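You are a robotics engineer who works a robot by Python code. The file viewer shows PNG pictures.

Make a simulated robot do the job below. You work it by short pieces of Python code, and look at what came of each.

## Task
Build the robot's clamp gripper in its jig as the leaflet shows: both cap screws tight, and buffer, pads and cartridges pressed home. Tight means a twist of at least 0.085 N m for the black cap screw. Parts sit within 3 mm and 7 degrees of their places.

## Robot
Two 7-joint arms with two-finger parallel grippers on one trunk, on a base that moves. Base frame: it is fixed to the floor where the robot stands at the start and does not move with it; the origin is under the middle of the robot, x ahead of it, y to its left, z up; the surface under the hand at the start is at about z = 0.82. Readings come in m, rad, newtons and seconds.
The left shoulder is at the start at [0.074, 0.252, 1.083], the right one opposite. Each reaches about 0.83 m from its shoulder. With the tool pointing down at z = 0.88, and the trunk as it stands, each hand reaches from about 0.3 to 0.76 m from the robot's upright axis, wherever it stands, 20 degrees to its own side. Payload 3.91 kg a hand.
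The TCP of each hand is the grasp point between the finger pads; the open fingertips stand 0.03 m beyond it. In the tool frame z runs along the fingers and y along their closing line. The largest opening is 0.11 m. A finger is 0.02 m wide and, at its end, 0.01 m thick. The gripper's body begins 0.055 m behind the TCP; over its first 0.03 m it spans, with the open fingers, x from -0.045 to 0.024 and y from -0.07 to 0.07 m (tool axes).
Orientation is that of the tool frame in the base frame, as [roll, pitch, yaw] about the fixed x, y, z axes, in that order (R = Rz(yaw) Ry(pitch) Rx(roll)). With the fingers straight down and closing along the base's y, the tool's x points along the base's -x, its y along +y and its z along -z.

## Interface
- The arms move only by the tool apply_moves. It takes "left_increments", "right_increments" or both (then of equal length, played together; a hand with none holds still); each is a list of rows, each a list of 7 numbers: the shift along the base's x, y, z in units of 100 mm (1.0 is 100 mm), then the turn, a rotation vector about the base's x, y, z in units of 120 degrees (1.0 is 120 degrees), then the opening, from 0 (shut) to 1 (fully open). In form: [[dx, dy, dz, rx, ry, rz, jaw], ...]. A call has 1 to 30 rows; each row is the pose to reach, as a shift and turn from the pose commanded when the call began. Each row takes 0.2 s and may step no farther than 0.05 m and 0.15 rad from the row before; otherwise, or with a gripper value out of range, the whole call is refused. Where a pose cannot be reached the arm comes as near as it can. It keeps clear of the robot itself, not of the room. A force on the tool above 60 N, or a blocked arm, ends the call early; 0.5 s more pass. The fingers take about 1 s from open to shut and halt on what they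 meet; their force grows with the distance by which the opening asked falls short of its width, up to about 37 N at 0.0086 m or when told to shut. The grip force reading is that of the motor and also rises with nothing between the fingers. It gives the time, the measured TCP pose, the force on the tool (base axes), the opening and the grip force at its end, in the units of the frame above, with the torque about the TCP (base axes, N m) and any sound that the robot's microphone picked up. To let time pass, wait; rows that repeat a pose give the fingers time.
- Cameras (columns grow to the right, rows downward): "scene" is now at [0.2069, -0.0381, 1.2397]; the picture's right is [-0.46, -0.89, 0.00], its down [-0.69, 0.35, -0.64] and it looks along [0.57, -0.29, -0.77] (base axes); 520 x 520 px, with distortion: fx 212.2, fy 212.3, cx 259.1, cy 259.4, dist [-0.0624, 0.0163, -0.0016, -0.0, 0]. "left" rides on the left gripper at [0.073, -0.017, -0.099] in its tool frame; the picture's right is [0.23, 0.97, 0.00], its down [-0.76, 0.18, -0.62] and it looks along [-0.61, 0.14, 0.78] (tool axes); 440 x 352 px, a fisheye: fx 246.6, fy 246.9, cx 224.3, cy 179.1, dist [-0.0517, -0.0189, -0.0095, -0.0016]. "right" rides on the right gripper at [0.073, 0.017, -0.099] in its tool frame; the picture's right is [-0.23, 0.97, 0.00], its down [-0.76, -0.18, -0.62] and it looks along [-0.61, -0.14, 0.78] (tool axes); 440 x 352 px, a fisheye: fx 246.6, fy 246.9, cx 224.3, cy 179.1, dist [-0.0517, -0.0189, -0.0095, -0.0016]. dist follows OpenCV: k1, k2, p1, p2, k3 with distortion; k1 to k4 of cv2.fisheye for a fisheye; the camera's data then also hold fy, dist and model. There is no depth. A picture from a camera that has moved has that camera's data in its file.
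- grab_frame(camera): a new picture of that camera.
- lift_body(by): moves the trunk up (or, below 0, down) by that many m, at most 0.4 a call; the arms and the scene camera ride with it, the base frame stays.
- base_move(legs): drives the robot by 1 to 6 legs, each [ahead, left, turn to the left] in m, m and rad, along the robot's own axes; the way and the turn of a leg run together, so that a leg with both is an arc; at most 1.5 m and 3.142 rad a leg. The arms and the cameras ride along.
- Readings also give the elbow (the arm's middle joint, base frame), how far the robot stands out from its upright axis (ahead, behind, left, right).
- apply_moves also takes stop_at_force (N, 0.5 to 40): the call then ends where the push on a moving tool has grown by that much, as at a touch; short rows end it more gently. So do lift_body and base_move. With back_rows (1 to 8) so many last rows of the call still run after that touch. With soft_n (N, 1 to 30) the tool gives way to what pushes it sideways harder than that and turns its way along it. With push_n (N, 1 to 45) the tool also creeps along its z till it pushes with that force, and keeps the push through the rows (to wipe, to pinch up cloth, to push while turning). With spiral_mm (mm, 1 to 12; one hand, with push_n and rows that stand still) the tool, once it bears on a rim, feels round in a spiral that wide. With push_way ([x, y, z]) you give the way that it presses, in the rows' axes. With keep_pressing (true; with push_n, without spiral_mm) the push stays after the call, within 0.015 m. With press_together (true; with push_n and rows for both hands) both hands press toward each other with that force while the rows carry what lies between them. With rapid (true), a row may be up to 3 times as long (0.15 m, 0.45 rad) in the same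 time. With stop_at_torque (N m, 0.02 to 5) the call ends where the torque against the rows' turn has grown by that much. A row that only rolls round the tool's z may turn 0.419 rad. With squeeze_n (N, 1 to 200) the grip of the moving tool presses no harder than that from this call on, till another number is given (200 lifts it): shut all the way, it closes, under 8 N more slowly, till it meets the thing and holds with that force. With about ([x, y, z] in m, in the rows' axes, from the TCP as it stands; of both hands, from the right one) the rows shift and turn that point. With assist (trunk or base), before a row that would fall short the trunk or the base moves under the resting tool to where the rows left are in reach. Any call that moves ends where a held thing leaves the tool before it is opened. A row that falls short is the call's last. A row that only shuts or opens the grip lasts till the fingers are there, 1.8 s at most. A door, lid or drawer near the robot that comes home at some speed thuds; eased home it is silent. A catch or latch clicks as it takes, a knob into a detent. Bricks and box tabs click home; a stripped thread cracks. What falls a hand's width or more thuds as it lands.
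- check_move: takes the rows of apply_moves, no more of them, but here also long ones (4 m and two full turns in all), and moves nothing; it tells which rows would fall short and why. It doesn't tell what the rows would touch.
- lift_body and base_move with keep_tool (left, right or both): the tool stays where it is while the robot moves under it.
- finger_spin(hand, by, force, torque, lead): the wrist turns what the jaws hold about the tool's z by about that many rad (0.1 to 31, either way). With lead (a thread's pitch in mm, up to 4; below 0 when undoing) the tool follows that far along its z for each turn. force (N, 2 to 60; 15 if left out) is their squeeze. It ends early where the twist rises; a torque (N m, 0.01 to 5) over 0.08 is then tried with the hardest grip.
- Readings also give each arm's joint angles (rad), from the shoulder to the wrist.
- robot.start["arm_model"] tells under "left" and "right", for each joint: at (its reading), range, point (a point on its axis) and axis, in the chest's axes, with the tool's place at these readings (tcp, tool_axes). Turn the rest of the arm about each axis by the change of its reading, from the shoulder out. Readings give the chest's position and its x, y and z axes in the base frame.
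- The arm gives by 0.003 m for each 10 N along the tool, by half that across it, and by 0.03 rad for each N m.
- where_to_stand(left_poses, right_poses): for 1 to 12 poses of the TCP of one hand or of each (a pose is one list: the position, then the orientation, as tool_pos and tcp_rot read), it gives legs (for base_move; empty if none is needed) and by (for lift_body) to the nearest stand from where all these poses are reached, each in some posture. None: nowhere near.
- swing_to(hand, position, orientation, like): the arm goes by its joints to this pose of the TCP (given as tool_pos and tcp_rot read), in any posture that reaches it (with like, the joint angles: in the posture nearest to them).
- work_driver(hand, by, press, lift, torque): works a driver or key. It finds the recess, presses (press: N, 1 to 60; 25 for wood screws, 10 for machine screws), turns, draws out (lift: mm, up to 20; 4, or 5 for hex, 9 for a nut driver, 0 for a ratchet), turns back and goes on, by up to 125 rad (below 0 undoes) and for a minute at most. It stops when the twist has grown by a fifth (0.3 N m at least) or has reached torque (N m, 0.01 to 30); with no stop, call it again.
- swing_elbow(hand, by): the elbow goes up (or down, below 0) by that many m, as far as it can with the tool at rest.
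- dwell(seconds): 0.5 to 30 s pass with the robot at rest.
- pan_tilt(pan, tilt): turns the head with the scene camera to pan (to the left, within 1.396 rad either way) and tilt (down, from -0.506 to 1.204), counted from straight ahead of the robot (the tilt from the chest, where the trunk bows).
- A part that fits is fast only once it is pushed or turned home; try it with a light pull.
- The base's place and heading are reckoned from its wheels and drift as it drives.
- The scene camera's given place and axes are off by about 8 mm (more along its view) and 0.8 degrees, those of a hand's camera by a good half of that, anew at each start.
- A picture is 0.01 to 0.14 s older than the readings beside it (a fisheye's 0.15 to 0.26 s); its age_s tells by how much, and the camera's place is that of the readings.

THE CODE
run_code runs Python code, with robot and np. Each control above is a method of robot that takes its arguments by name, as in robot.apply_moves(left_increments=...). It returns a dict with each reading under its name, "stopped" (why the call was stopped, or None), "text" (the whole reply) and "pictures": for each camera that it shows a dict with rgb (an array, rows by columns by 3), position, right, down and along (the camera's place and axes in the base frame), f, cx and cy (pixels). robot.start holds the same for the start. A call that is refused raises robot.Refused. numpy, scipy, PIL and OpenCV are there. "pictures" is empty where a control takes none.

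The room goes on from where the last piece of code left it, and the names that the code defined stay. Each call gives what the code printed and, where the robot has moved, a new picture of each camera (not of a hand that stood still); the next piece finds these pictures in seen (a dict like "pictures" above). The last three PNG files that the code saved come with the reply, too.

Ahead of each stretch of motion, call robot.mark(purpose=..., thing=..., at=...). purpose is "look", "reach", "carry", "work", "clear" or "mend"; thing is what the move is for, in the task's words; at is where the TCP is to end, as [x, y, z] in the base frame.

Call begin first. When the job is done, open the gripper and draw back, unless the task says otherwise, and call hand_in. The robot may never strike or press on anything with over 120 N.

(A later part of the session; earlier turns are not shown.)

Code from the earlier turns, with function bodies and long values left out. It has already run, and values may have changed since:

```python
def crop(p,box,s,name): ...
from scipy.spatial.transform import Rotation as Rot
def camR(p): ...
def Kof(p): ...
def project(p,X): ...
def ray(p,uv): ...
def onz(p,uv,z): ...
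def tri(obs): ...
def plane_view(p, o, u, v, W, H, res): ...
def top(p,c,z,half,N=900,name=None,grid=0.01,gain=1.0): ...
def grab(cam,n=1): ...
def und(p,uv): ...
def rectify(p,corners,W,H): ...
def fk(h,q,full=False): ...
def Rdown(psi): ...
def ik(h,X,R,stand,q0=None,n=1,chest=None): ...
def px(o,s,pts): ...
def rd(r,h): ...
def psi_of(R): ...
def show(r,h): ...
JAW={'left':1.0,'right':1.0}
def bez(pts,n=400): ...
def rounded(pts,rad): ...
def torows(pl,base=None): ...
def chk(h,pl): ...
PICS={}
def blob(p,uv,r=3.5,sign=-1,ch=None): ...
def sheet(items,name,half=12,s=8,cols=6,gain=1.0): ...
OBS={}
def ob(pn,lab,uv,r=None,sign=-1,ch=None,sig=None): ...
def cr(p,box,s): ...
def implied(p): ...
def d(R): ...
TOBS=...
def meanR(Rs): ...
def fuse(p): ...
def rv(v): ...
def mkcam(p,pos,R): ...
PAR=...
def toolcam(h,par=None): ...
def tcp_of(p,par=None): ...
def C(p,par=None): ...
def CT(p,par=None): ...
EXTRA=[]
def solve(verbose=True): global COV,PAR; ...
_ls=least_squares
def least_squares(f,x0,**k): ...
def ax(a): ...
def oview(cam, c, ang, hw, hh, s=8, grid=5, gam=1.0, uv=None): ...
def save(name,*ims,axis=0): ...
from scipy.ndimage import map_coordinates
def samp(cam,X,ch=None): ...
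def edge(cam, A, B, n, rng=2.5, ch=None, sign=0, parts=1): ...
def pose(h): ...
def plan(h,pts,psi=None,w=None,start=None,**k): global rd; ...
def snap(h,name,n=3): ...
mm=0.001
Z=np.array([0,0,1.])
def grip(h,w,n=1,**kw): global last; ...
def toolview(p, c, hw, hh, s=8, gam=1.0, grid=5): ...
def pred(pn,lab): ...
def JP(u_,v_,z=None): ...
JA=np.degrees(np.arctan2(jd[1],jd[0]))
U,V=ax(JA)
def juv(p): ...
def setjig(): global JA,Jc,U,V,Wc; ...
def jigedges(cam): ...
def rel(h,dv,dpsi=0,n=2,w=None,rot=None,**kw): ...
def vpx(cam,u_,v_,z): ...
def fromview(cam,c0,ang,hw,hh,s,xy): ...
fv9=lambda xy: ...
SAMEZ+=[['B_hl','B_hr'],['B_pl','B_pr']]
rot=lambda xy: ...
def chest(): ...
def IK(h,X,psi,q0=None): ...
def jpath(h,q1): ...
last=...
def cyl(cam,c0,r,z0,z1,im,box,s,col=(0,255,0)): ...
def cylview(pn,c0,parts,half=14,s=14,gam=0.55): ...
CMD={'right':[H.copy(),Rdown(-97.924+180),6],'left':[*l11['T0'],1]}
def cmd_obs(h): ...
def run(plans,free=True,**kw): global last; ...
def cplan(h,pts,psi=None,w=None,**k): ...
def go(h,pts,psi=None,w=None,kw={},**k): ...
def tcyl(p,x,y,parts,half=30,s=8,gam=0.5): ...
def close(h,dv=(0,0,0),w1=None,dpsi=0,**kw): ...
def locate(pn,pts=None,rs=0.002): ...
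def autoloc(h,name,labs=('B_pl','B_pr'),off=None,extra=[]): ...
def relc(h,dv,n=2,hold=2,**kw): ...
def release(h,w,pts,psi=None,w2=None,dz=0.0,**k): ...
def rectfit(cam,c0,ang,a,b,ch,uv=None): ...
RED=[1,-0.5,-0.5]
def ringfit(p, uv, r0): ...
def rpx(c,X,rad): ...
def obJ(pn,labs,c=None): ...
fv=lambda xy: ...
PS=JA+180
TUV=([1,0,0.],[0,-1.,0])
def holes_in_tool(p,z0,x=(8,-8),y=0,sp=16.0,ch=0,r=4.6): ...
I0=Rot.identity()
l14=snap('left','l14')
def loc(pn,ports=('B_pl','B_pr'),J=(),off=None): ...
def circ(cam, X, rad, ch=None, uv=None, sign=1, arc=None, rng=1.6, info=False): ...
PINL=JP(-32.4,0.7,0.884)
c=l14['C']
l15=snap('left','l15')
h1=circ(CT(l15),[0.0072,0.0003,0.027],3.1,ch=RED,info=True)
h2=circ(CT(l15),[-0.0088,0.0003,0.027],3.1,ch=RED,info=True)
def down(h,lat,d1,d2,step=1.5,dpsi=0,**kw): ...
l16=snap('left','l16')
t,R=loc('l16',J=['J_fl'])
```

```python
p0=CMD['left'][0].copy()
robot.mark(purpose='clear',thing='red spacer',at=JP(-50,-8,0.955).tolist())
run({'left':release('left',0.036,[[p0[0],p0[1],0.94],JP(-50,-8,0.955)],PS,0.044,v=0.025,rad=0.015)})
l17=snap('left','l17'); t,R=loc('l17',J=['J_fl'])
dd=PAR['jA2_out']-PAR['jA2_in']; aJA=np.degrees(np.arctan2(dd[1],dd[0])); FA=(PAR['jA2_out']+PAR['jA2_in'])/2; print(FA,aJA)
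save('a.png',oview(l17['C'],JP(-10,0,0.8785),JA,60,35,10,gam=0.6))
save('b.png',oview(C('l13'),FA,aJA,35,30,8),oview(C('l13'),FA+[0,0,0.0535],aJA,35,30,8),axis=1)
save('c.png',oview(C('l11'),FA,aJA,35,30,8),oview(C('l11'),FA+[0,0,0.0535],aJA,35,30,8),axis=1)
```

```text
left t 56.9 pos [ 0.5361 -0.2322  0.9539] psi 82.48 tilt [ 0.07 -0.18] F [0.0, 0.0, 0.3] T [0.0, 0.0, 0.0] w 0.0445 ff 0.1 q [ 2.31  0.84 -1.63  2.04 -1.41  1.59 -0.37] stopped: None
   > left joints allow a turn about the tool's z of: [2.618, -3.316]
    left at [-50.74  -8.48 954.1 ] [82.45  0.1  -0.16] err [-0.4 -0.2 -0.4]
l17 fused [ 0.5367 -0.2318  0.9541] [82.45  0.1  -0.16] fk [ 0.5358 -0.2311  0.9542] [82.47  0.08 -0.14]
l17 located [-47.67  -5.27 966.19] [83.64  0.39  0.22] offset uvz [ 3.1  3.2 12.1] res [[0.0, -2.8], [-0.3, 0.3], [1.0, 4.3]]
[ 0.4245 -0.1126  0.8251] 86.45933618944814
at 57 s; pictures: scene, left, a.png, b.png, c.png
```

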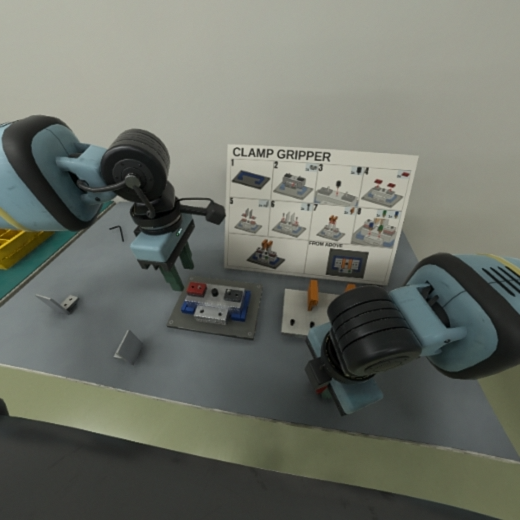

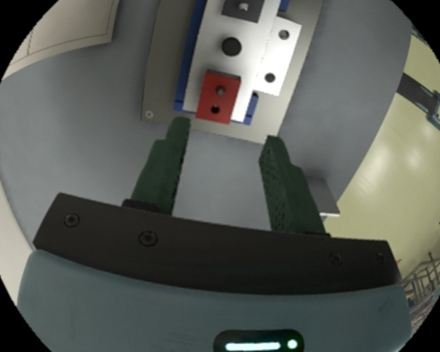

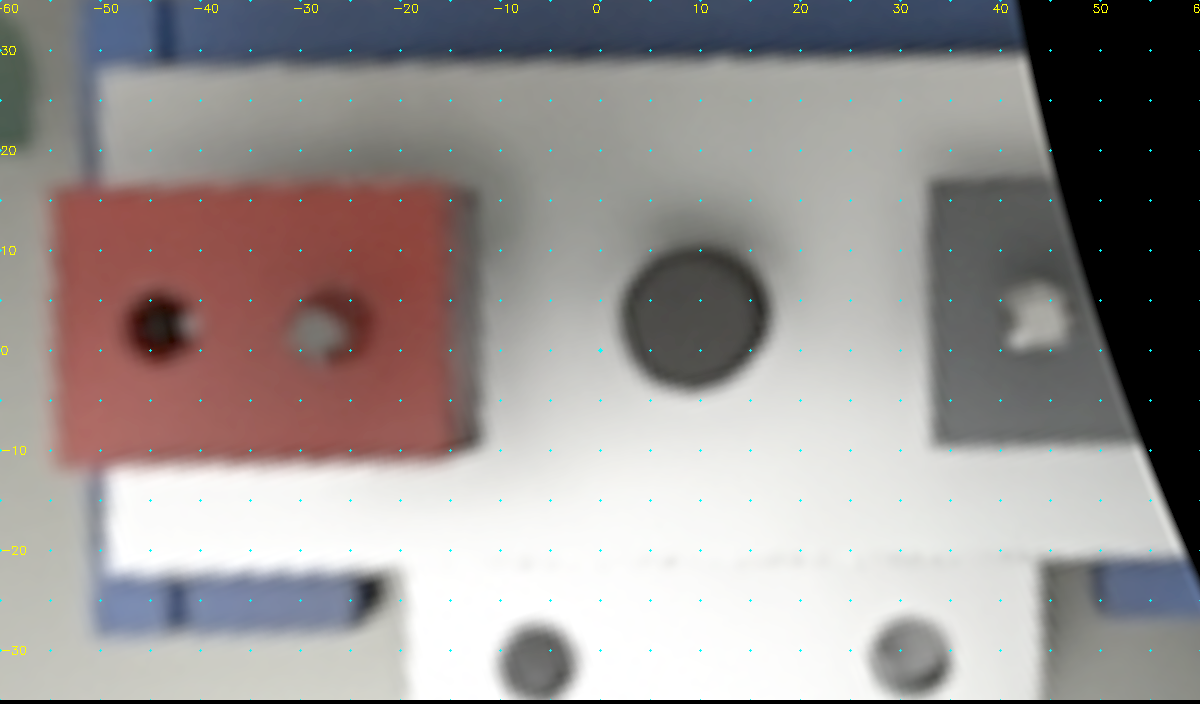

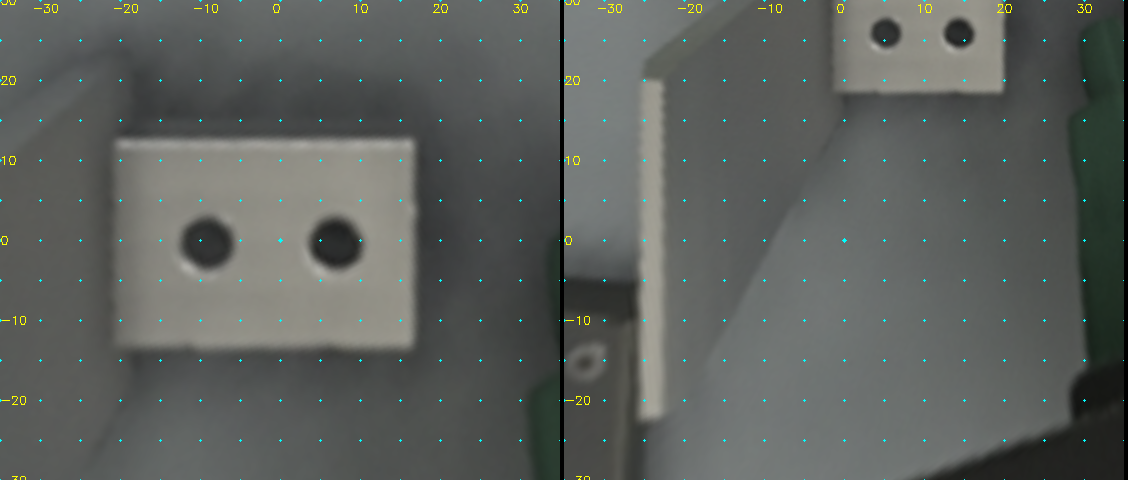

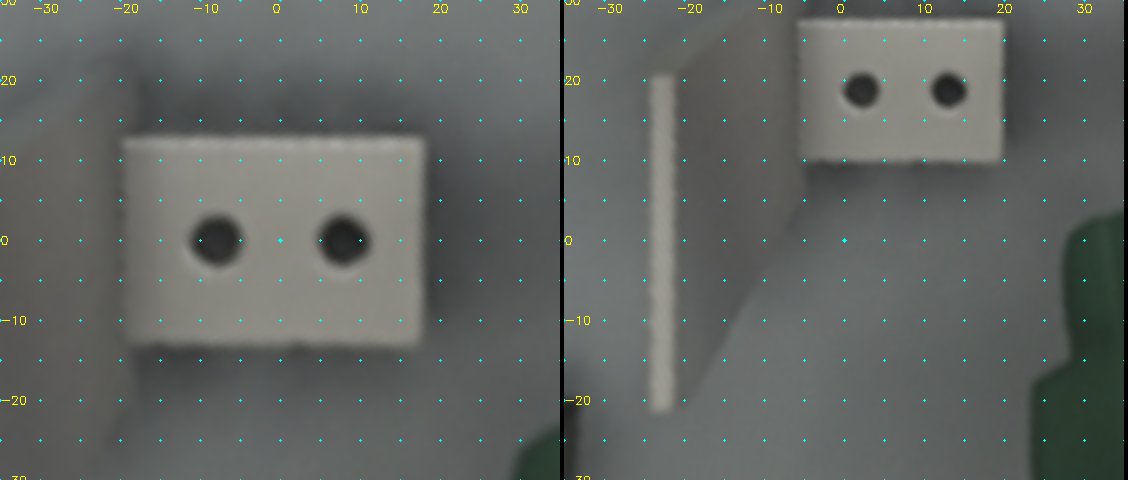

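```python
for l in ['B_pl','B_pr','J_fl']: print(l,OBS[('l17',l)][0],pred('l17',l))
sheet([('l17',l,OBS[('l17',l)][0]) for l in ['B_pl','B_pr','J_fl']]+[('l17',l,pred('l17',l)) for l in ['B_pl','B_pr','J_fl']],'a.png')
```

```text
B_pl [269.5105  77.3961] [268.1306  73.4437]
B_pr [283.5003  34.2871] [281.5148  30.6612]
J_fl [154.0016 102.8461] [149.2055 110.7361]
at 57 s; pictures: a.png
```

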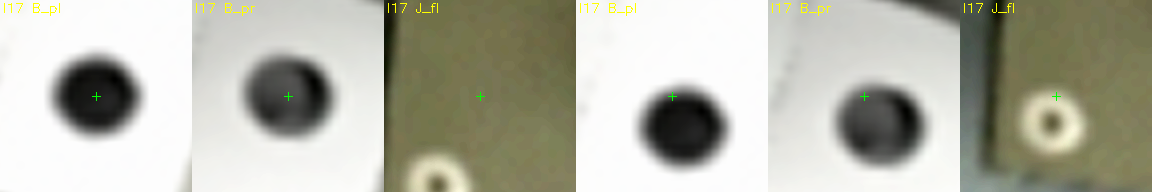

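```python
l18=snap('left','l18')
print(np.abs(l18['rgb'].astype(float)-l17['rgb']).mean(), l17['sd'],l18['sd'],l17['age_s'],l18['age_s'])
def ringfit(p,uv,r0):
    g=p['rgb'].astype(float).mean(2); yy,xx=np.mgrid[-r0-1.5:r0+1.51:0.5,-r0-1.5:r0+1.51:0.5]; rr=np.hypot(xx,yy)
    S=lambda c,m,sg=1:map_coordinates(g,[c[1]+sg*yy[m],c[0]+sg*xx[m]],order=1)
    mi=(rr<r0-1.3)&(rr>0.3*r0); mo=(rr>r0)&(rr<r0+1.5)
    best=max((S(np.array(uv)+[i,j],mi).mean()-np.percentile(S(np.array(uv)+[i,j],mo),75),i,j) for i in np.arange(-5,5.1,.5) for j in np.arange(-5,5.1,.5))
    c0=np.array(uv)+best[1:]; m=(rr<=r0)&(rr>=0.45*r0)
    best=min((np.sum((S(c0+[i,j],m)-S(c0+[i,j],m,-1))**2),i,j) for i in np.arange(-1,1.01,.1) for j in np.arange(-1,1.01,.1))
    return c0+best[1:]
for l in ['B_pl','B_pr','J_fl']: del OBS[('l17',l)]
t,R=loc('l18',J=['J_fl'],off=2*mm*U)
print(l18['tcp'],implied(l18)[0],implied(l17)[0])
save('a.png',oview(l18['C'],JP(-10,0,0.8785),JA,60,35,10,gam=0.6))
```

```text
l18 fused [ 0.5367 -0.2318  0.9541] [82.45  0.1  -0.16] fk [ 0.5358 -0.2311  0.9542] [82.47  0.08 -0.14]
1.7467351067493113 3.9694820436301668 3.637229330588104 0.195 0.195
l18 located [-48.38  -7.22 950.51] [82.57  0.09 -0.15] offset uvz [ 2.4  1.3 -3.6] res [[0.0, 0.1], [-0.1, -0.2], [0.2, 0.2]]
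[ 0.5361 -0.2322  0.9539] [ 0.5374 -0.2313  0.9543] [ 0.5374 -0.2313  0.9543]
at 57 s; pictures: a.png
```

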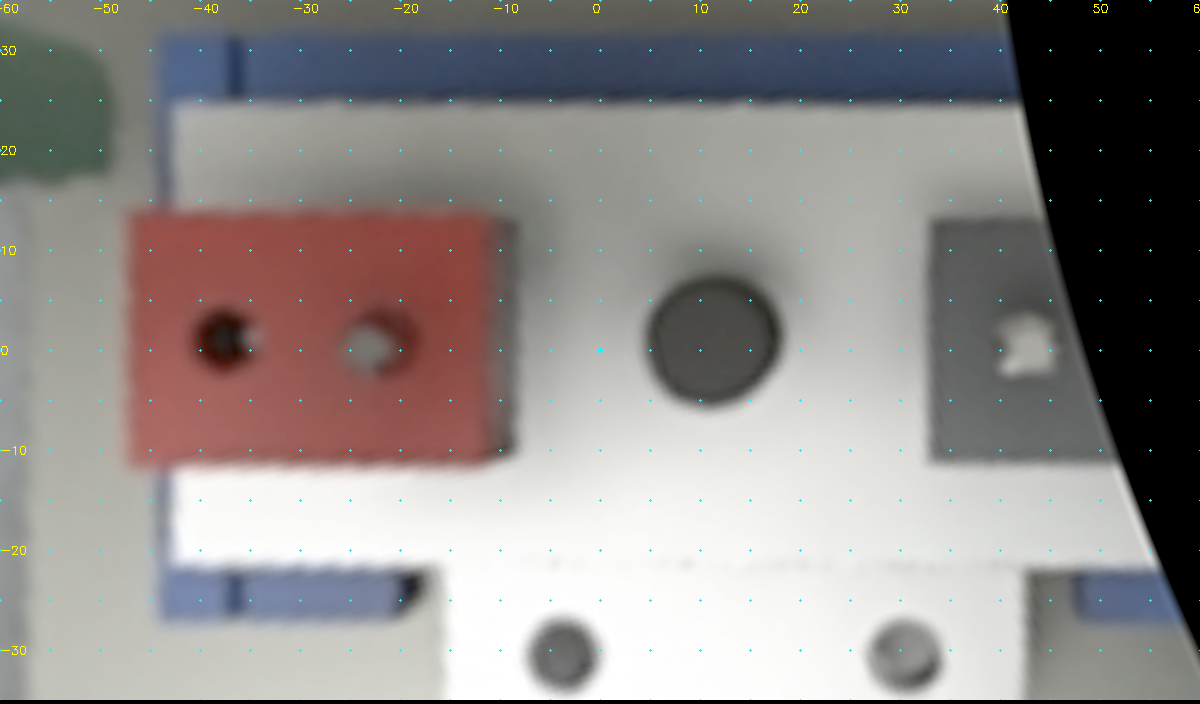

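```python
def wait(s=0.5):
    global last
    last=robot.dwell(seconds=s); print('mean F',last.get('left_mean force'),last.get('right_mean force'))
wait()
l19=snap('left','l19',5); t,R=loc('l19',J=['J_fl'])
print([(n,round(PICS[n].get('sd',0),2)) for n in PICS])
for l in ['B_pl','B_pr','J_fl']: del OBS[('l18',l)]
```

```text
mean F [-0.27, 0.42, -0.34] [-0.07, -0.2, 0.2]
l19 fused [ 0.537  -0.232   0.9537] [82.46 -0.01 -0.13] fk [ 0.5361 -0.2314  0.9536] [82.49  0.01 -0.04]
l19 located [-50.28  -8.29 953.06] [82.53 -0.01 -0.12] offset uvz [ 0.3 -0.  -0.7] res [[0.1, 0.1], [-0.1, -0.1], [0.1, 0.1]]
[('l1', np.float64(2.32)), ('r1', np.float64(2.84)), ('s1', np.float64(0.6)), ('l2', np.float64(4.35)), ('s2', np.float64(0.54)), ('l3', np.float64(2.82)), ('s3', np.float64(0.54)), ('l0', np.float64(4.66)), ('r0', np.float64(1.14)), ('s0', np.float64(0.66)), ('l4', np.float64(2.96)), ('l5', np.float64(1.84)), ('l6', np.float64(1.13)), ('s6', np.float64(0.54)), ('l7', np.float64(4.23)), ('l8', np.float64(1.6)), ('l9', np.float64(3.15)), ('s9', np.float64(0.54)), ('l10', np.float64(2.19)), ('s10', np.float64(0.54)), ('l11', np.float64(4.21)), ('r2', np.float64(2.44)), ('s11', np.float64(0.54)), ('r3', np.float64(0.84)), ('r4', np.float64(3.0)), ('s4', np.float64(0.54)), ('r5', np.float64(2.01)), ('r6', np.float64(2.77)), ('l12', np.float64(1.57)), ('l13', np.float64(2.02)), ('r7', np.float64(1.54)), ('l14', np.float64(2.31)), ('s14', np.float64(0.54)), ('l15', np.float64(5.52)), ('l16', np.float64(4.16)), ('l17', np.float64(3.97)), ('l18', np.float64(3.64)), ('l19', np.float64(2.86))]
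at 57 s; pictures: scene
```

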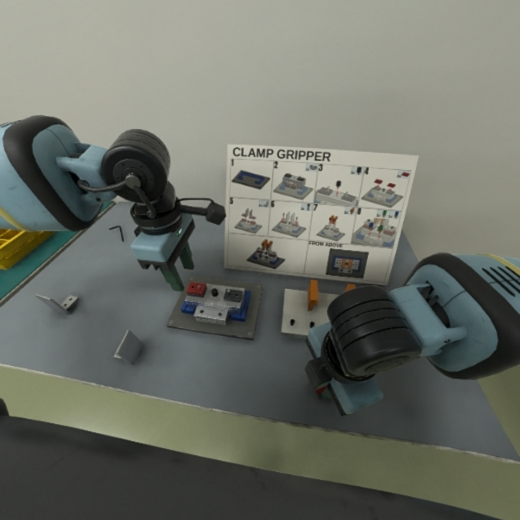

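```python
STALE={'l2','l3','l4','l6','l10','l11','r2','r3','r4','r6','l14'}
def solve(verbose=True):
    global PAR,COV
    labs=sorted({l for _,l in OBS}); pns=sorted({p for p,_ in OBS})
    for k in [k for k in PAR if k.startswith('e_') and k[2:] not in pns]: del PAR[k]
    for pn in pns: PAR.setdefault('e_'+pn,np.zeros(6))
    for l in labs:
        if l not in PAR:
            o=[(C(pn),v[0]) for (pn,ll),v in OBS.items() if ll==l]
            PAR[l]=tri(o)[0] if len(o)>1 else onz(o[0][0],o[0][1],0.85)
    keys=list(PAR); sz=np.cumsum([0]+[len(PAR[k]) for k in keys])
    un=lambda x:{k:x[sz[i]:sz[i+1]] for i,k in enumerate(keys)}
    by={pn:([l for (p,l) in OBS if p==pn]) for pn in pns}
    uv={pn:np.array([OBS[(pn,l)][0] for l in by[pn]]) for pn in pns}; sg={pn:np.array([OBS[(pn,l)][1] for l in by[pn]])[:,None] for pn in pns}
    def tp(t): return np.array([[t[0],-.055,t[1]],[-t[0],-.055,t[1]],[t[0],.055,t[1]],[-t[0],.055,t[1]],[t[2],-t[3],t[5]],[t[2],-t[4],t[5]],[t[2],t[4],t[5]],[t[2],t[3],t[5]]])
    def f(x,v=False):
        par=un(x); out=[]
        for pn in pns:
            e=project(C(pn,par),np.array([par[l] for l in by[pn]]))-uv[pn]; out.append((e/sg[pn]).ravel())
            if v: print(pn,'rms %.2f'%np.sqrt((e**2).mean()),[(l,a.round(1).tolist()) for l,a in zip(by[pn],e) if np.abs(a).max()>1.0],(np.array([U,V,Z])@par['e_'+pn][:3]*1000).round(1))
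            out.append(par['e_'+pn]/(np.r_[[0.0013]*3,0.002,0.002,0.004] if pn in STALE else np.r_[[0.0004]*3,[0.0012]*3]))
        for h,pn in [('left','l1'),('right','r1')]:
            e=project(CT(pn,par),tp(par['tool']))-TOBS[h]; out.append((e/0.5).ravel())
            out.append(par[h]/np.r_[[0.004]*3,[0.007]*3])
        out.append(par['scene']/np.r_[[0.007]*3,[0.012]*3]); out.append(par['odo']/[0.01,0.01,0.02])
        out.append((par['tool'][:3]-[0.01,0.03,0.024])/[0.002,0.0005,0.002])
        for g in SAMEZ:
            z=np.array([par[l][2] for l in g if l in par]); out.append((z-z.mean())/0.0001)
        for fn in EXTRA: out.append(np.ravel(fn(par)))
        return np.concatenate(out)
    s=_ls(f,np.concatenate([PAR[k] for k in keys]),x_scale=0.001,max_nfev=12)
    PAR=un(s.x); COV=un(np.sqrt(np.diag(np.linalg.pinv(s.jac.T@s.jac))))
    if verbose: f(s.x,True)
    for k in ['left','right','tool']: print(k,(PAR[k]*1000).round(1),'+-',(COV[k]*1000).round(1))
for k in ['spL_near','spL_far','jA2_in','jA2_out']: ob('l12',k,OBS[('l11',k)][0],6.5,ch=0)
dist=lambda par,a,b:np.linalg.norm(par[a]-par[b])
EXTRA[:]=[lambda p:[(dist(p,'B_pl','B_pr')-0.04)/5e-5,(dist(p,'b_pfar','b_pnear')-0.04)/5e-5,(dist(p,'B_hl','B_hr')-0.096)/1e-4],
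          lambda p:((p['B_hl']+p['B_hr'])/2-p['B_c'])[:2]/1e-4,
          lambda p:np.r_[(p['B_c']+(p['B_hl']-p['B_c'])*2/3-p['pinL'])[:2],(p['B_c']+(p['B_hr']-p['B_c'])*2/3-p['pinR'])[:2]]/1e-4,
          lambda p:((p['B_pl']+p['B_pr'])/2-p['B_c'])@U/1e-4]
solve(); setjig(); PS=JA+180
for k in ['B_c','B_pl','B_pr','B_hl','B_hr','pinL','pinR','J_nl','J_fr','W_fl','spL_far','jA2_in','jA2_out','T_nl','blue','green']: print(k,PAR[k],juv(PAR[k]),(COV[k]*1000).round(1))
def ease(pl):
    if len(pl)<2: return pl
    (a,Ra,ja),(b,Rb,jb)=pl[-2:]; k=0.85
    return pl[:-1]+[(a+k*(b-a),Rot.from_rotvec((Rb*Ra.inv()).as_rotvec()*k)*Ra,jb),pl[-1]]
dd=PAR['jA2_out']-PAR['jA2_in']; aJA=np.degrees(np.arctan2(dd[1],dd[0])); FA=(PAR['jA2_out']+PAR['jA2_in'])/2; print(FA,aJA)
plf=ease(cplan('left',[[FA[0],FA[1],0.955],[FA[0],FA[1],0.92]],aJA,0.04,v=0.028,rad=0.03)); chk('left',plf)
p0=CMD['right'][0]; T=JP(41,0.7,0.926)
pr=ease(cplan('right',[[p0[0],p0[1],0.91],[T[0]-0.02,T[1]-0.02,0.945],T],PS,v=0.025,rad=0.035,turn=(0.15,0.9))); chk('right',pr)
```

```text
l0 rms 0.30 [] [-0.1  0.2  0.5]
l1 rms 0.28 [] [-0.5 -0.2  0.1]
l10 rms 0.20 [] [ 1.1  0.9 -1.6]
l11 rms 0.17 [] [0.7 0.9 0.3]
l12 rms 0.04 [] [-0.  -0.2 -0.2]
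l14 rms 0.06 [] [0.1 0.1 0.2]
l15 rms 0.15 [] [0.1 1.1 0.1]
l16 rms 0.17 [] [ 0.5 -0.3 -0.5]
l19 rms 0.05 [] [ 0.3  0.1 -0.1]
l2 rms 0.21 [] [-0.4 -0.9  1.2]
l3 rms 0.24 [] [-0.1 -0.2 -1. ]
l4 rms 0.18 [] [-0.1 -1.3  1.3]
l6 rms 0.04 [] [ 0.1 -0.2  0.4]
l9 rms 0.21 [] [ 0.2  0.  -0.3]
r0 rms 0.27 [] [-0.  -0.2  0. ]
r1 rms 0.17 [] [-0.2  0.   0.1]
r2 rms 0.20 [] [-0.4 -0.7  0.6]
r3 rms 0.03 [] [-0.   0.3  0.3]
r4 rms 0.08 [] [-0.7  1.4  1.4]
r5 rms 0.08 [] [-0.1 -0.5  0.1]
r6 rms 0.32 [] [-1.5  0.4 -1.2]
s0 rms 0.14 [] [0.2 0.  0. ]
s1 rms 0.22 [] [-0.1 -0.1 -0. ]
s10 rms 0.17 [] [-0.1 -0.  -0. ]
left [-3.2 -0.7  3.4 -4.4  1.8  4.5] +- [0.3 0.2 0.6 1.6 1.2 1. ]
right [ 4.7  4.6  2.1 -0.1 10.   2.7] +- [0.3 0.2 0.6 1.8 1.4 1.1]
tool [  9.4  29.9  23.6  45.1  24.8 -62.8] +- [0.1 0.5 0.4 0.4 0.2 0.6]
[ 0.5383 -0.2832  0.8424] [ 0.5383 -0.283   0.8282] -97.97344192741322
B_c [ 0.5388 -0.2838  0.8635] [  0.53   0.52 863.52] [0.2 0.2 0.8]
B_pl [ 0.5039 -0.2588  0.8507] [-19.43 -37.52 850.74] [0.2 0.2 0.7]
B_pr [ 0.4983 -0.2984  0.8507] [ 20.57 -37.53 850.74] [0.2 0.2 0.7]
B_hl [ 0.5454 -0.2363  0.8719] [-47.46   0.53 871.92] [0.3 0.3 0.7]
B_hr [ 0.5321 -0.3314  0.8719] [ 48.57   0.57 871.91] [0.3 0.3 0.8]
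pinL [ 0.5432 -0.2521  0.8855] [-31.48   0.54 885.5 ] [0.3 0.3 0.8]
pinR [ 0.5344 -0.3156  0.8855] [ 32.6    0.58 885.47] [0.3 0.3 0.8]
J_nl [ 0.4899 -0.1895  0.8282] [-86.08 -61.   828.24] [0.3 0.4 0.7]
J_fr [ 0.587  -0.3766  0.8282] [ 85.7   61.18 828.19] [0.4 0.3 0.7]
W_fl [ 0.5835 -0.2184  0.8424] [-70.41  35.71 842.44] [0.5 0.8 1. ]
spL_far [ 0.4366 -0.0462  0.8258] [-220.59 -133.66  825.81] [0.4 0.4 0.8]
jA2_in [ 0.4244 -0.121   0.826 ] [-144.86 -135.29  825.99] [0.4 0.4 0.8]
jA2_out [ 0.4254 -0.1051  0.826 ] [-160.7  -136.58  825.99] [0.4 0.4 0.8]
T_nl [ 0.4685 -0.4247  0.8336] [149.82 -49.48 833.61] [0.6 0.6 1. ]
blue [ 0.4692 -0.5662  0.8545] [289.79 -29.18 854.52] [0.5 0.4 0.9]
green [ 0.4638 -0.6057  0.8545] [329.71 -29.07 854.52] [0.5 0.4 0.9]
[ 0.4249 -0.1131  0.826 ] 86.68717652261893
10 every row is in reach
15 right hand would fall short: row 12, 13, 14, 15 (row 12: the arm would meet the other arm; short by 0.007 m and 0.017 rad; the last pose is in reach with the trunk moved by -0.05 m; with assist the robot looks for a place from which the rows are in reach)
at 57 s; pictures: scene
```

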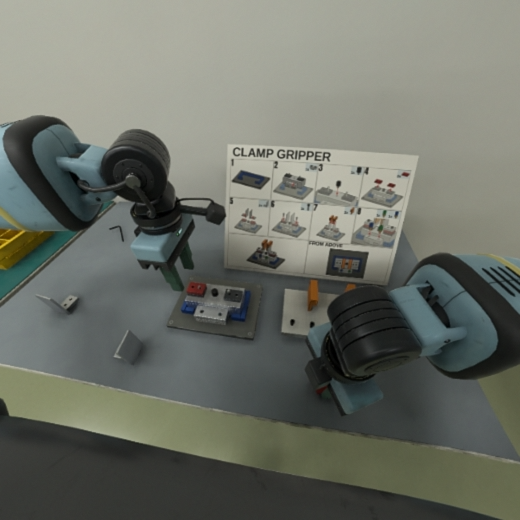

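```python
def ok(plans):
    n=max(len(p) for p in plans.values()); tx=robot.check_move(**{h+'_increments':torows((p+[p[-1]]*(n-len(p)))[:30]) for h,p in plans.items()})['text']; print(n,tx); return 'every row' in tx
if ok({'left':plf,'right':pr}):
    robot.mark(purpose='carry',thing='red spacer',at=[T[0],T[1],0.905])
    run({'left':plf,'right':pr}); wait()
    r8=snap('right','r8'); l20=snap('left','l20')
    save('a.png',toolview(r8,[0,0,0.027],50,25,10,gam=0.6),oview(C('r8'),JP(20,0,0.851),JA,80,70,6,gam=0.6))
```

```text
15 every row is in reach
left t 60.6 pos [ 0.4236 -0.114   0.9187] psi 86.44 tilt [-0.03  0.06] F [0.0, -0.6, 0.4] T [0.0, 0.01, 0.0] w 0.0413 ff 0.1 q [ 2.28  1.36 -1.66  2.5  -1.49  1.59 -0.36] stopped: None
   > left joints allow a turn about the tool's z of: [2.618, -3.316]
   > right joints allow a turn about the tool's z of: [3.142, -2.793]
    left at [-152.35 -135.86  919.53] [86.45  0.01  0.06] err [ 0.3  0.1 -0.3]
right t 60.6 pos [ 0.5324 -0.3215  0.9272] psi 82.43 tilt [ 0.02 -0.12] F [0.1, -0.2, 0.4] T [0.02, -0.02, -0.01] w 0.0252 ff 37.3 q [ 2.17 -0.1  -1.56  1.36  1.63 -1.59 -0.1 ] stopped: None
   > left joints allow a turn about the tool's z of: [2.618, -3.316]
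   > right joints allow a turn about the tool's z of: [3.142, -2.793]
    right at [ 40.27  -0.26 927.26] [82.46 -0.   -0.17] err [-0.5 -0.7  0.9]
mean F [0.29, -0.09, 0.34] [0.37, 0.01, -0.16]
r8 fused [ 0.5325 -0.3231  0.9272] [82.44  0.01 -0.12] fk [ 0.5334 -0.3234  0.9269] [82.3   0.06 -0.19]
l20 fused [ 0.4249 -0.1135  0.9195] [86.46  0.01  0.05] fk [ 0.4257 -0.1138  0.9193] [86.58  0.11  0.06]
at 61 s; pictures: scene, right, left, a.png
```

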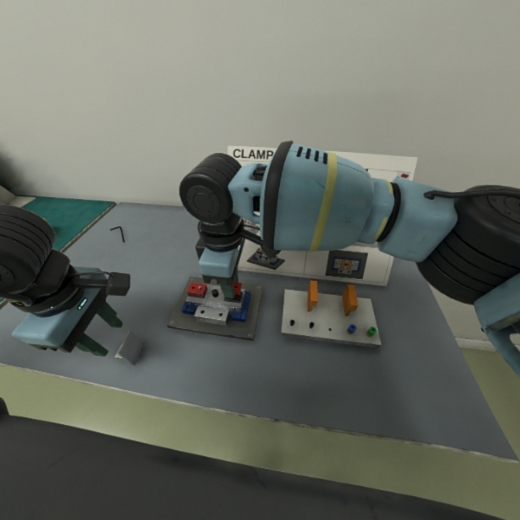

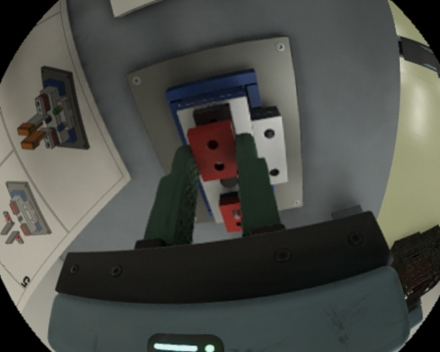

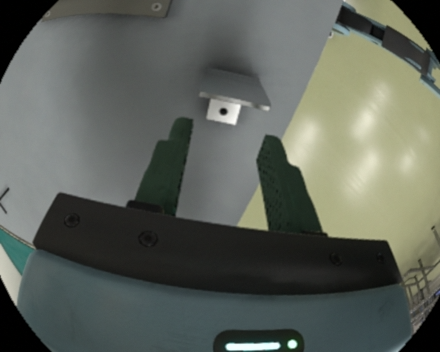

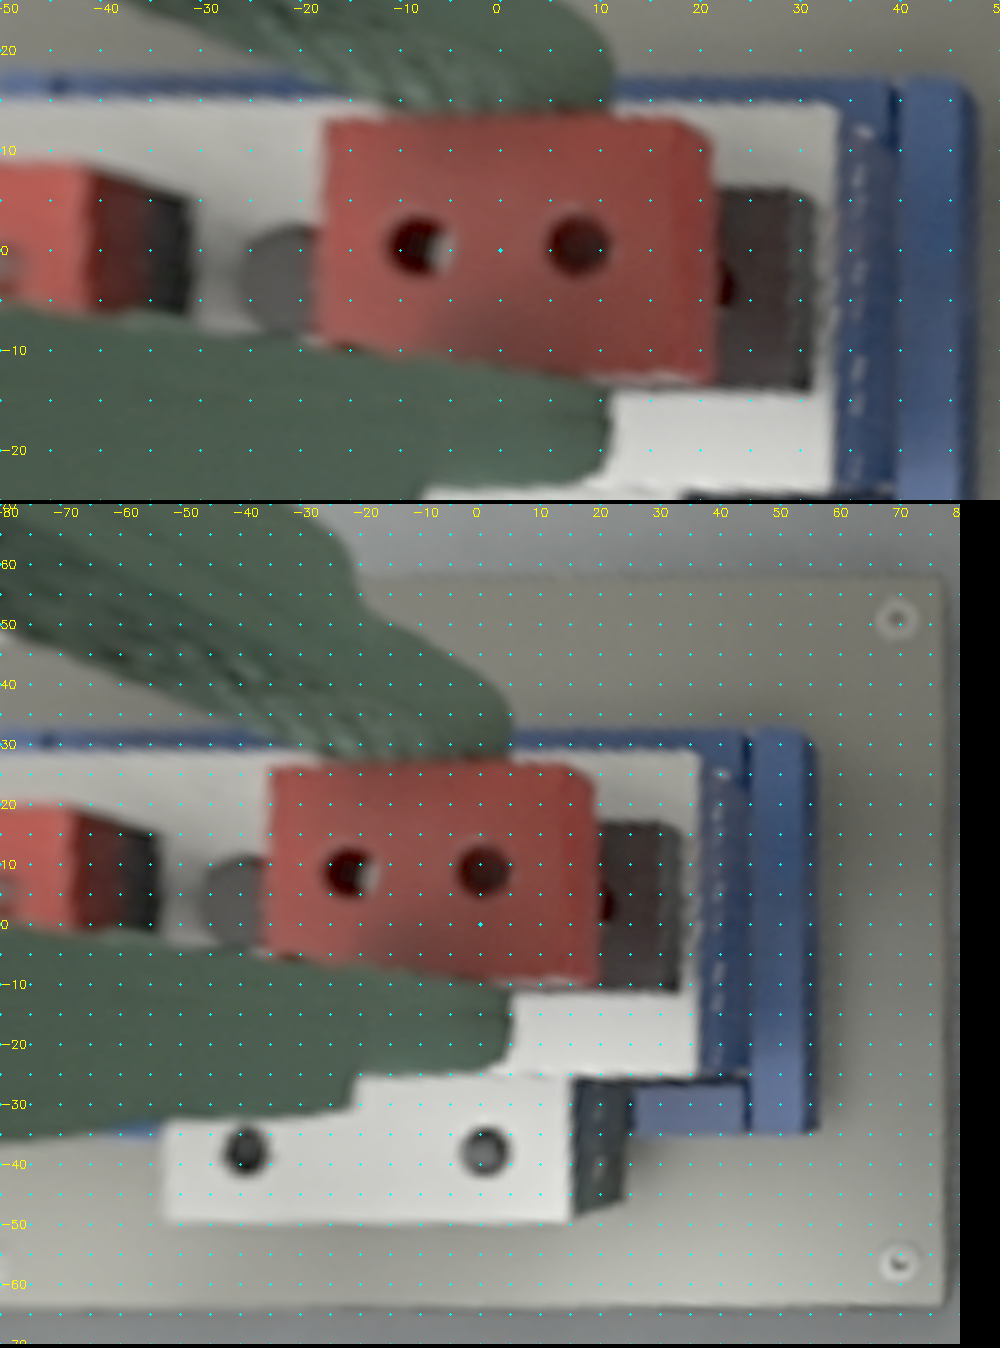

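```python
t,R=loc('r8',J=['J_fr','J_nr','J_nl'])
zs=0.0268
h1=circ(CT(r8),[0.0078,-0.0004,zs],3.1,ch=RED,info=True); h2=circ(CT(r8),[-0.008,-0.0004,zs],3.1,ch=RED,info=True)
print('hole1 at',juv(t+R@(h1+[0,0,0.006])),'hole2',juv(t+R@(h2+[0,0,0.006])),'pin',juv(PAR['pinR']))
print(rectfit(CT(r8),[0,0,zs],0,18,13,RED,TUV))
```

```text
r8 located [ 40.67   0.37 927.75] [82.34  0.1  -0.11] offset uvz [0.4 0.6 0.6] res [[0.3, -0.0], [0.4, -0.0], [0.2, 0.3], [-0.2, -0.5], [-1.2, 0.4]]
circle [ 7.97 -0.67 26.8 ] r 3.14
circle [-8.08 -0.43 26.8 ] r 2.96
hole1 at [ 48.7    1.15 894.96] hole2 [ 32.65   0.83 894.93] pin [ 32.6    0.58 885.47]
{'v+': array([0.38, 0.58]), 'v-': array([2.07, 0.48]), 'u+': array([2.31, 2.28]), 'u-': array([-0.24,  0.18])}
at 61 s; pictures: none, as the robot has not moved
```

```python
down('right',(0,-0.25),6,24.5,dpsi=-0.5,stop_at_force=7)
r9=snap('right','r9'); t,R=loc('r9',ports=['B_pr'],J=['J_fr','J_nr'])
print('hole1 at',juv(t+R@(h1+[0,0,0.006])),'hole2',juv(t+R@(h2+[0,0,0.006])))
save('a.png',toolview(r9,[0,0,0.027],50,25,10,gam=0.6))
```

```text
right t 64.1 pos [ 0.5328 -0.3222  0.9049] psi 81.80 tilt [0.27 0.02] F [-0.3, -0.7, 6.0] T [0.04, -0.01, 0.01] w 0.0252 ff 36.8 q [ 2.17 -0.1  -1.6   1.38  1.63 -1.55 -0.09] stopped: None
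   > right joints allow a turn about the tool's z of: [3.142, -2.793]
    right at [ 39.96  -0.63 905.41] [81.86  0.26  0.01]
r9 fused [ 0.5322 -0.3227  0.9054] [81.86  0.26  0.01] fk [ 0.5319 -0.3227  0.9056] [81.88  0.29 -0.03]
r9 located [ 40.73  -0.04 905.69] [81.95  0.28  0.03] offset uvz [0.8 0.6 0.3] res [[0.3, 0.2], [0.1, -0.1], [-0.5, -0.2]]
hole1 at [ 48.65   0.77 872.88] hole2 [ 32.61   0.56 872.9 ]
at 64 s; pictures: scene, right, a.png
```

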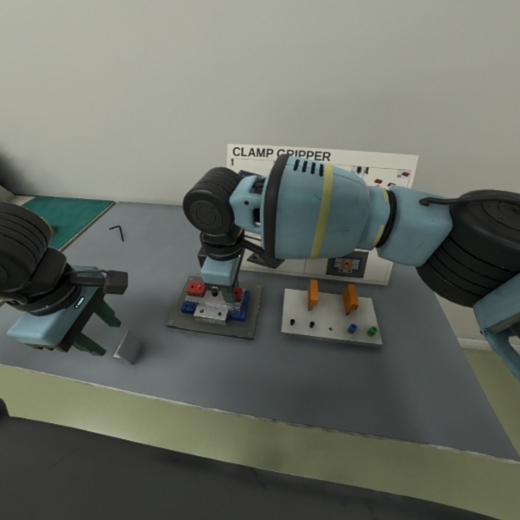

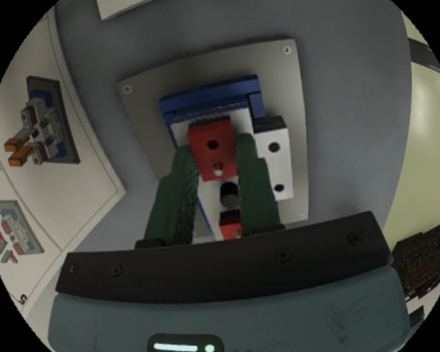

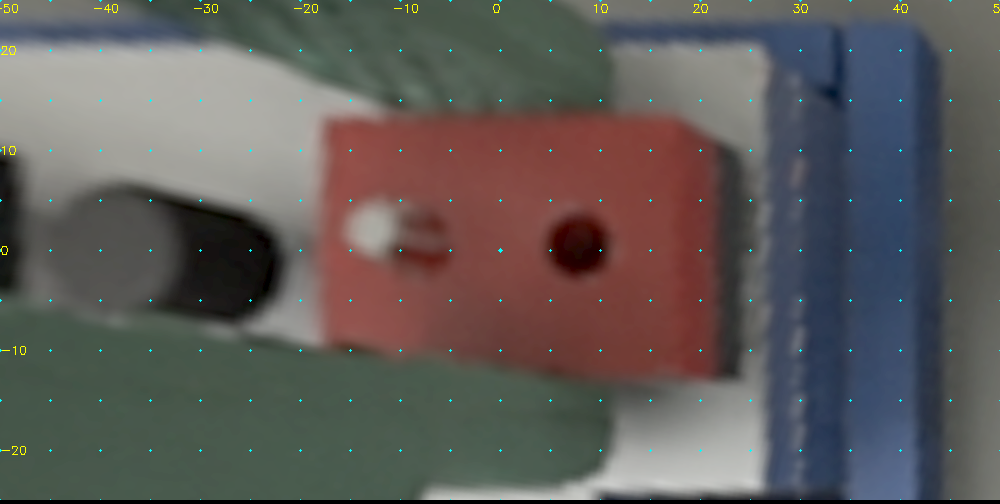

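```python
q=circ(C('l20'),PAR['jA2_out'],3.2,info=True); print((q-PAR['jA2_out'])*1000)
ua,va=ax(aJA); GA=FA-3*mm*ua
p0=CMD['right'][0].copy()
pr=ease(release('right',0.036,[[p0[0],p0[1],0.945],JP(169.8,-29.3,0.935),JP(169.8,-29.3,0.90)],PS,0.022,dz=0.002,v=0.025,rad=0.03,wspan=(0.3,1)))
plf=ease(cplan('left',[[GA[0],GA[1],0.89],[GA[0],GA[1],0.8518]],aJA+0.2,0.038,v=0.015))
plf=[(np.zeros(3),I0,JAW['left'])]*(len(pr)-len(plf))+plf
if ok({'left':plf,'right':pr}):
    robot.mark(purpose='reach',thing='jaw',at=[GA[0],GA[1],0.852])
    run({'left':plf,'right':pr}); wait()
    r10=snap('right','r10',5); l21=snap('left','l21'); s21=snap('scene','s21')
    save('a.png',toolview(l21,[0.01,0,-0.028],40,35,8,gam=0.6),toolview(l21,[0.01,0,0.032],40,35,8,gam=0.6),axis=1)
    save('b.png',cylview('r10',JP(169.8,-29.3),[(0.00425,0.842,0.847),(0.0025,0.8336,0.842)],half=22,s=12),cylview('r10',JP(209.8,-29.3),[(0.00425,0.842,0.847),(0.0025,0.8336,0.842)],half=22,s=12),axis=1)
    crop(s21,(160,260,270,340),9,'c.png')
```

```text
circle [ 425.25 -104.96  825.99] r 3.12
[-0.0962  0.1635  0.    ]
13 every row is in reach
left t 67.3 pos [ 0.4244 -0.1154  0.8514] psi 87.07 tilt [-0.03  0.12] F [-0.4, -0.1, 0.2] T [-0.01, 0.01, -0.04] w 0.0386 ff 0.1 q [ 2.12  1.35 -1.76  2.49 -1.71  1.46 -0.34] stopped: None
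   > left joints allow a turn about the tool's z of: [2.618, -3.316]
   > right joints allow a turn about the tool's z of: [2.967, -2.967]
    left at [-150.71 -136.3   851.74] [87.03 -0.03  0.08] err [-0.7 -0.5 -0. ]
right t 67.3 pos [ 0.4867 -0.4469  0.9023] psi 81.85 tilt [0.28 0.08] F [-0.2, 0.4, 0.3] T [0.04, 0.05, -0.03] w 0.0221 ff 0.0 q [ 2.16  0.3  -1.6   1.87  1.61 -1.54  0.  ] stopped: None
   > left joints allow a turn about the tool's z of: [2.618, -3.316]
   > right joints allow a turn about the tool's z of: [2.967, -2.967]
    right at [169.41 -29.25 901.99] [81.89  0.23 -0.  ] err [-0.3  0.   1.6]
mean F [-0.17, -0.11, 0.11] [-0.01, -0.06, 0.4]
r10 fused [ 0.4859 -0.447   0.9019] [81.86  0.23 -0.03] fk [ 0.4852 -0.4475  0.9008] [81.89  0.24 -0.03]
l21 fused [ 0.4242 -0.1151  0.8519] [86.97 -0.03  0.08] fk [ 0.4236 -0.1163  0.8509] [86.95 -0.11  0.16]
at 68 s; pictures: scene, right, left, a.png, b.png, c.png
```

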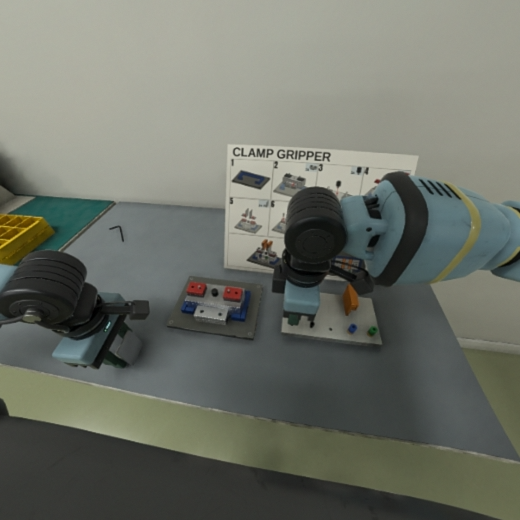

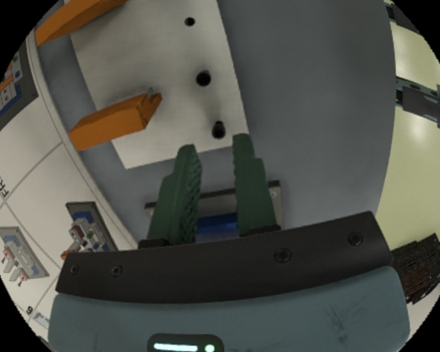

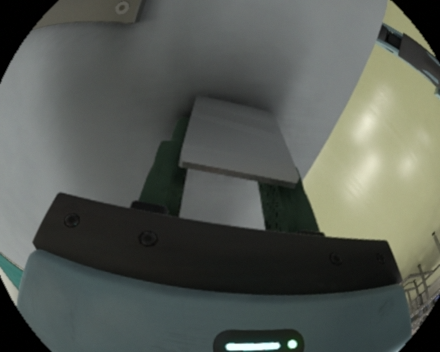

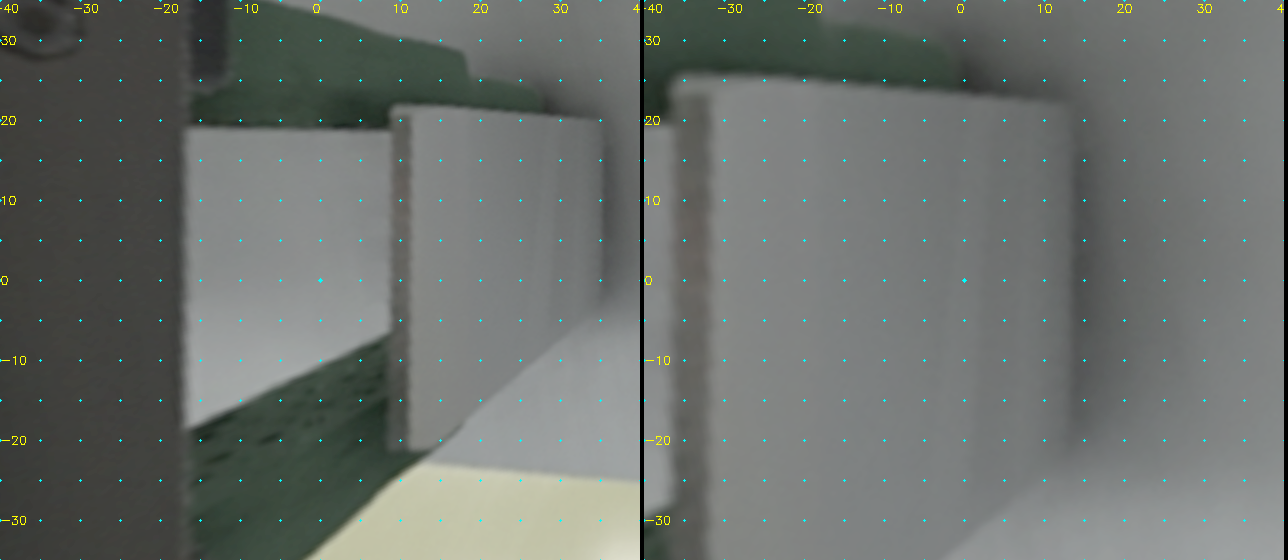

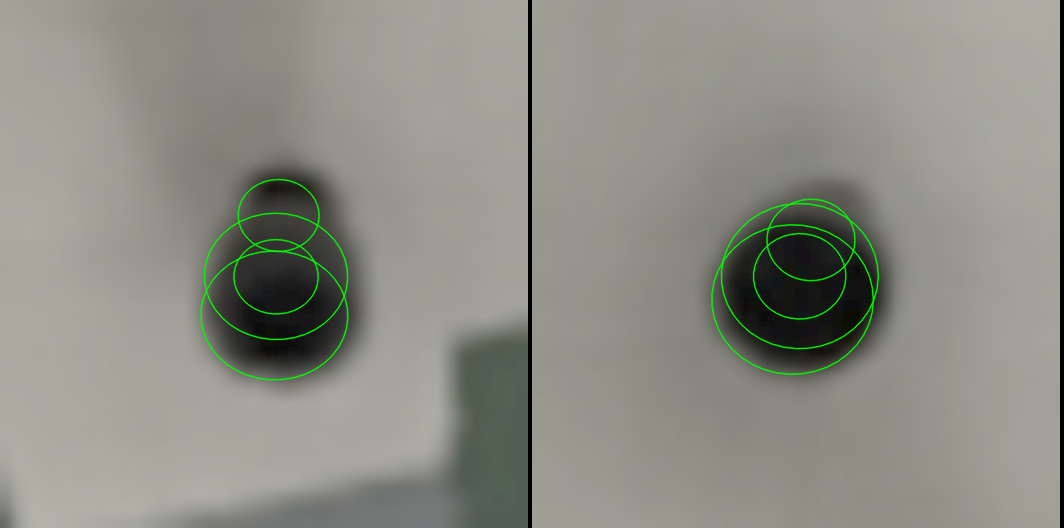

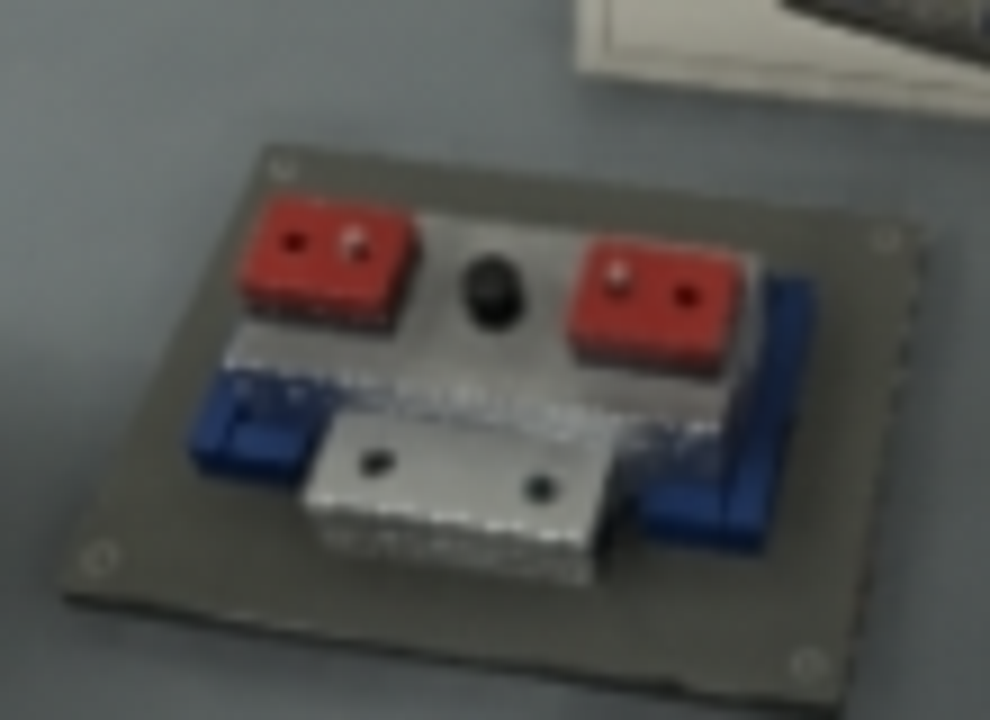

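```python
def plate(p,x0=20.0,z=-27.6):
    c=CT(p); X=lambda x,y,zz=z:np.array([x,y,zz])*mm; ex=np.array([1.,0,0]); ey=np.array([0,1.,0])
    a=edge(c,X(x0-1.4,-17),X(x0-1.4,4),ex,rng=1.2,parts=2); b=edge(c,X(x0+1.4,-18),X(x0+1.4,18),ex,rng=1.2,parts=3)
    print(p['name'],'top back',a+x0-1.4,'top front',b+x0+1.4,'bottom',edge(c,X(23,-20,32.3),X(23,18,32.3),ex,parts=3)+23)
plate(l21)
close('left'); wait(); l22=snap('left','l22'); plate(l22)
if 0.022<last['left_gripper_width']<0.028:
    T=JP(-39.5+2.4,0.6,0.926)
    robot.mark(purpose='carry',thing='jaw',at=[T[0],T[1],0.911])
    p0=CMD['left'][0]
    pl=ease(cplan('left',[[p0[0],p0[1],0.915],[T[0]-0.015,T[1]+0.015,0.945],T],PS,v=0.022,rad=0.035,turn=(0.2,0.9)))
    if ok({'left':pl}):
        run({'left':pl}); wait(); l23=snap('left','l23',5); plate(l23); s23=snap('scene','s23')
        crop(s23,(160,240,270,340),9,'b.png'); crop(l23,(110,0,340,230),4,'a.png')
```

```text
l21 top back [18.54 18.42] top front [21.08 20.98 20.84] bottom [23.27 23.21 23.04]
left t 68.4 pos [ 0.4244 -0.1154  0.8516] psi 87.07 tilt [-0.03  0.12] F [-1.0, -0.2, 0.0] T [0.01, 0.0, 0.01] w 0.0253 ff 37.1 q [ 2.12  1.35 -1.76  2.49 -1.71  1.46 -0.34] stopped: None
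   > left_mean force: [0.09, -0.03, 0.15]
   > right_mean force: [0.26, -0.17, -0.09]
   > left joints allow a turn about the tool's z of: [2.618, -3.316]
    left at [-150.66 -136.32  851.89] [87.03 -0.02  0.09]
mean F [0.23, -0.17, -0.28] [-0.11, -0.48, -0.11]
l22 fused [ 0.4242 -0.1151  0.8519] [86.97 -0.02  0.1 ] fk [ 0.4239 -0.1162  0.8509] [87.05  0.    0.19]
l22 top back [18.29 18.1 ] top front [20.69 20.69 20.65] bottom [23.26 23.32 23.27]
14 every row is in reach
left t 72.0 pos [ 0.5446 -0.2455  0.9256] psi 82.37 tilt [-0.09  0.01] F [0.2, -0.6, -0.6] T [0.0, -0.02, -0.02] w 0.0253 ff 37.3 q [ 2.27  0.79 -1.66  2.   -1.46  1.55 -0.36] stopped: None
   > left joints allow a turn about the tool's z of: [2.618, -3.316]
    left at [-37.79   1.51 926.05] [82.39 -0.1   0.  ] err [-0.6  0.7  0. ]
mean F [-0.21, 0.1, -1.05] [-0.23, -0.48, -0.15]
l23 fused [ 0.545 -0.246  0.926] [82.38 -0.09  0.06] fk [ 0.5436 -0.2464  0.9254] [82.32 -0.19  0.1 ]
l23 top back [18.26 18.18] top front [20.68 20.69 20.66] bottom [23.5  23.48 23.16]
at 73 s; pictures: scene, left, b.png, a.png
```

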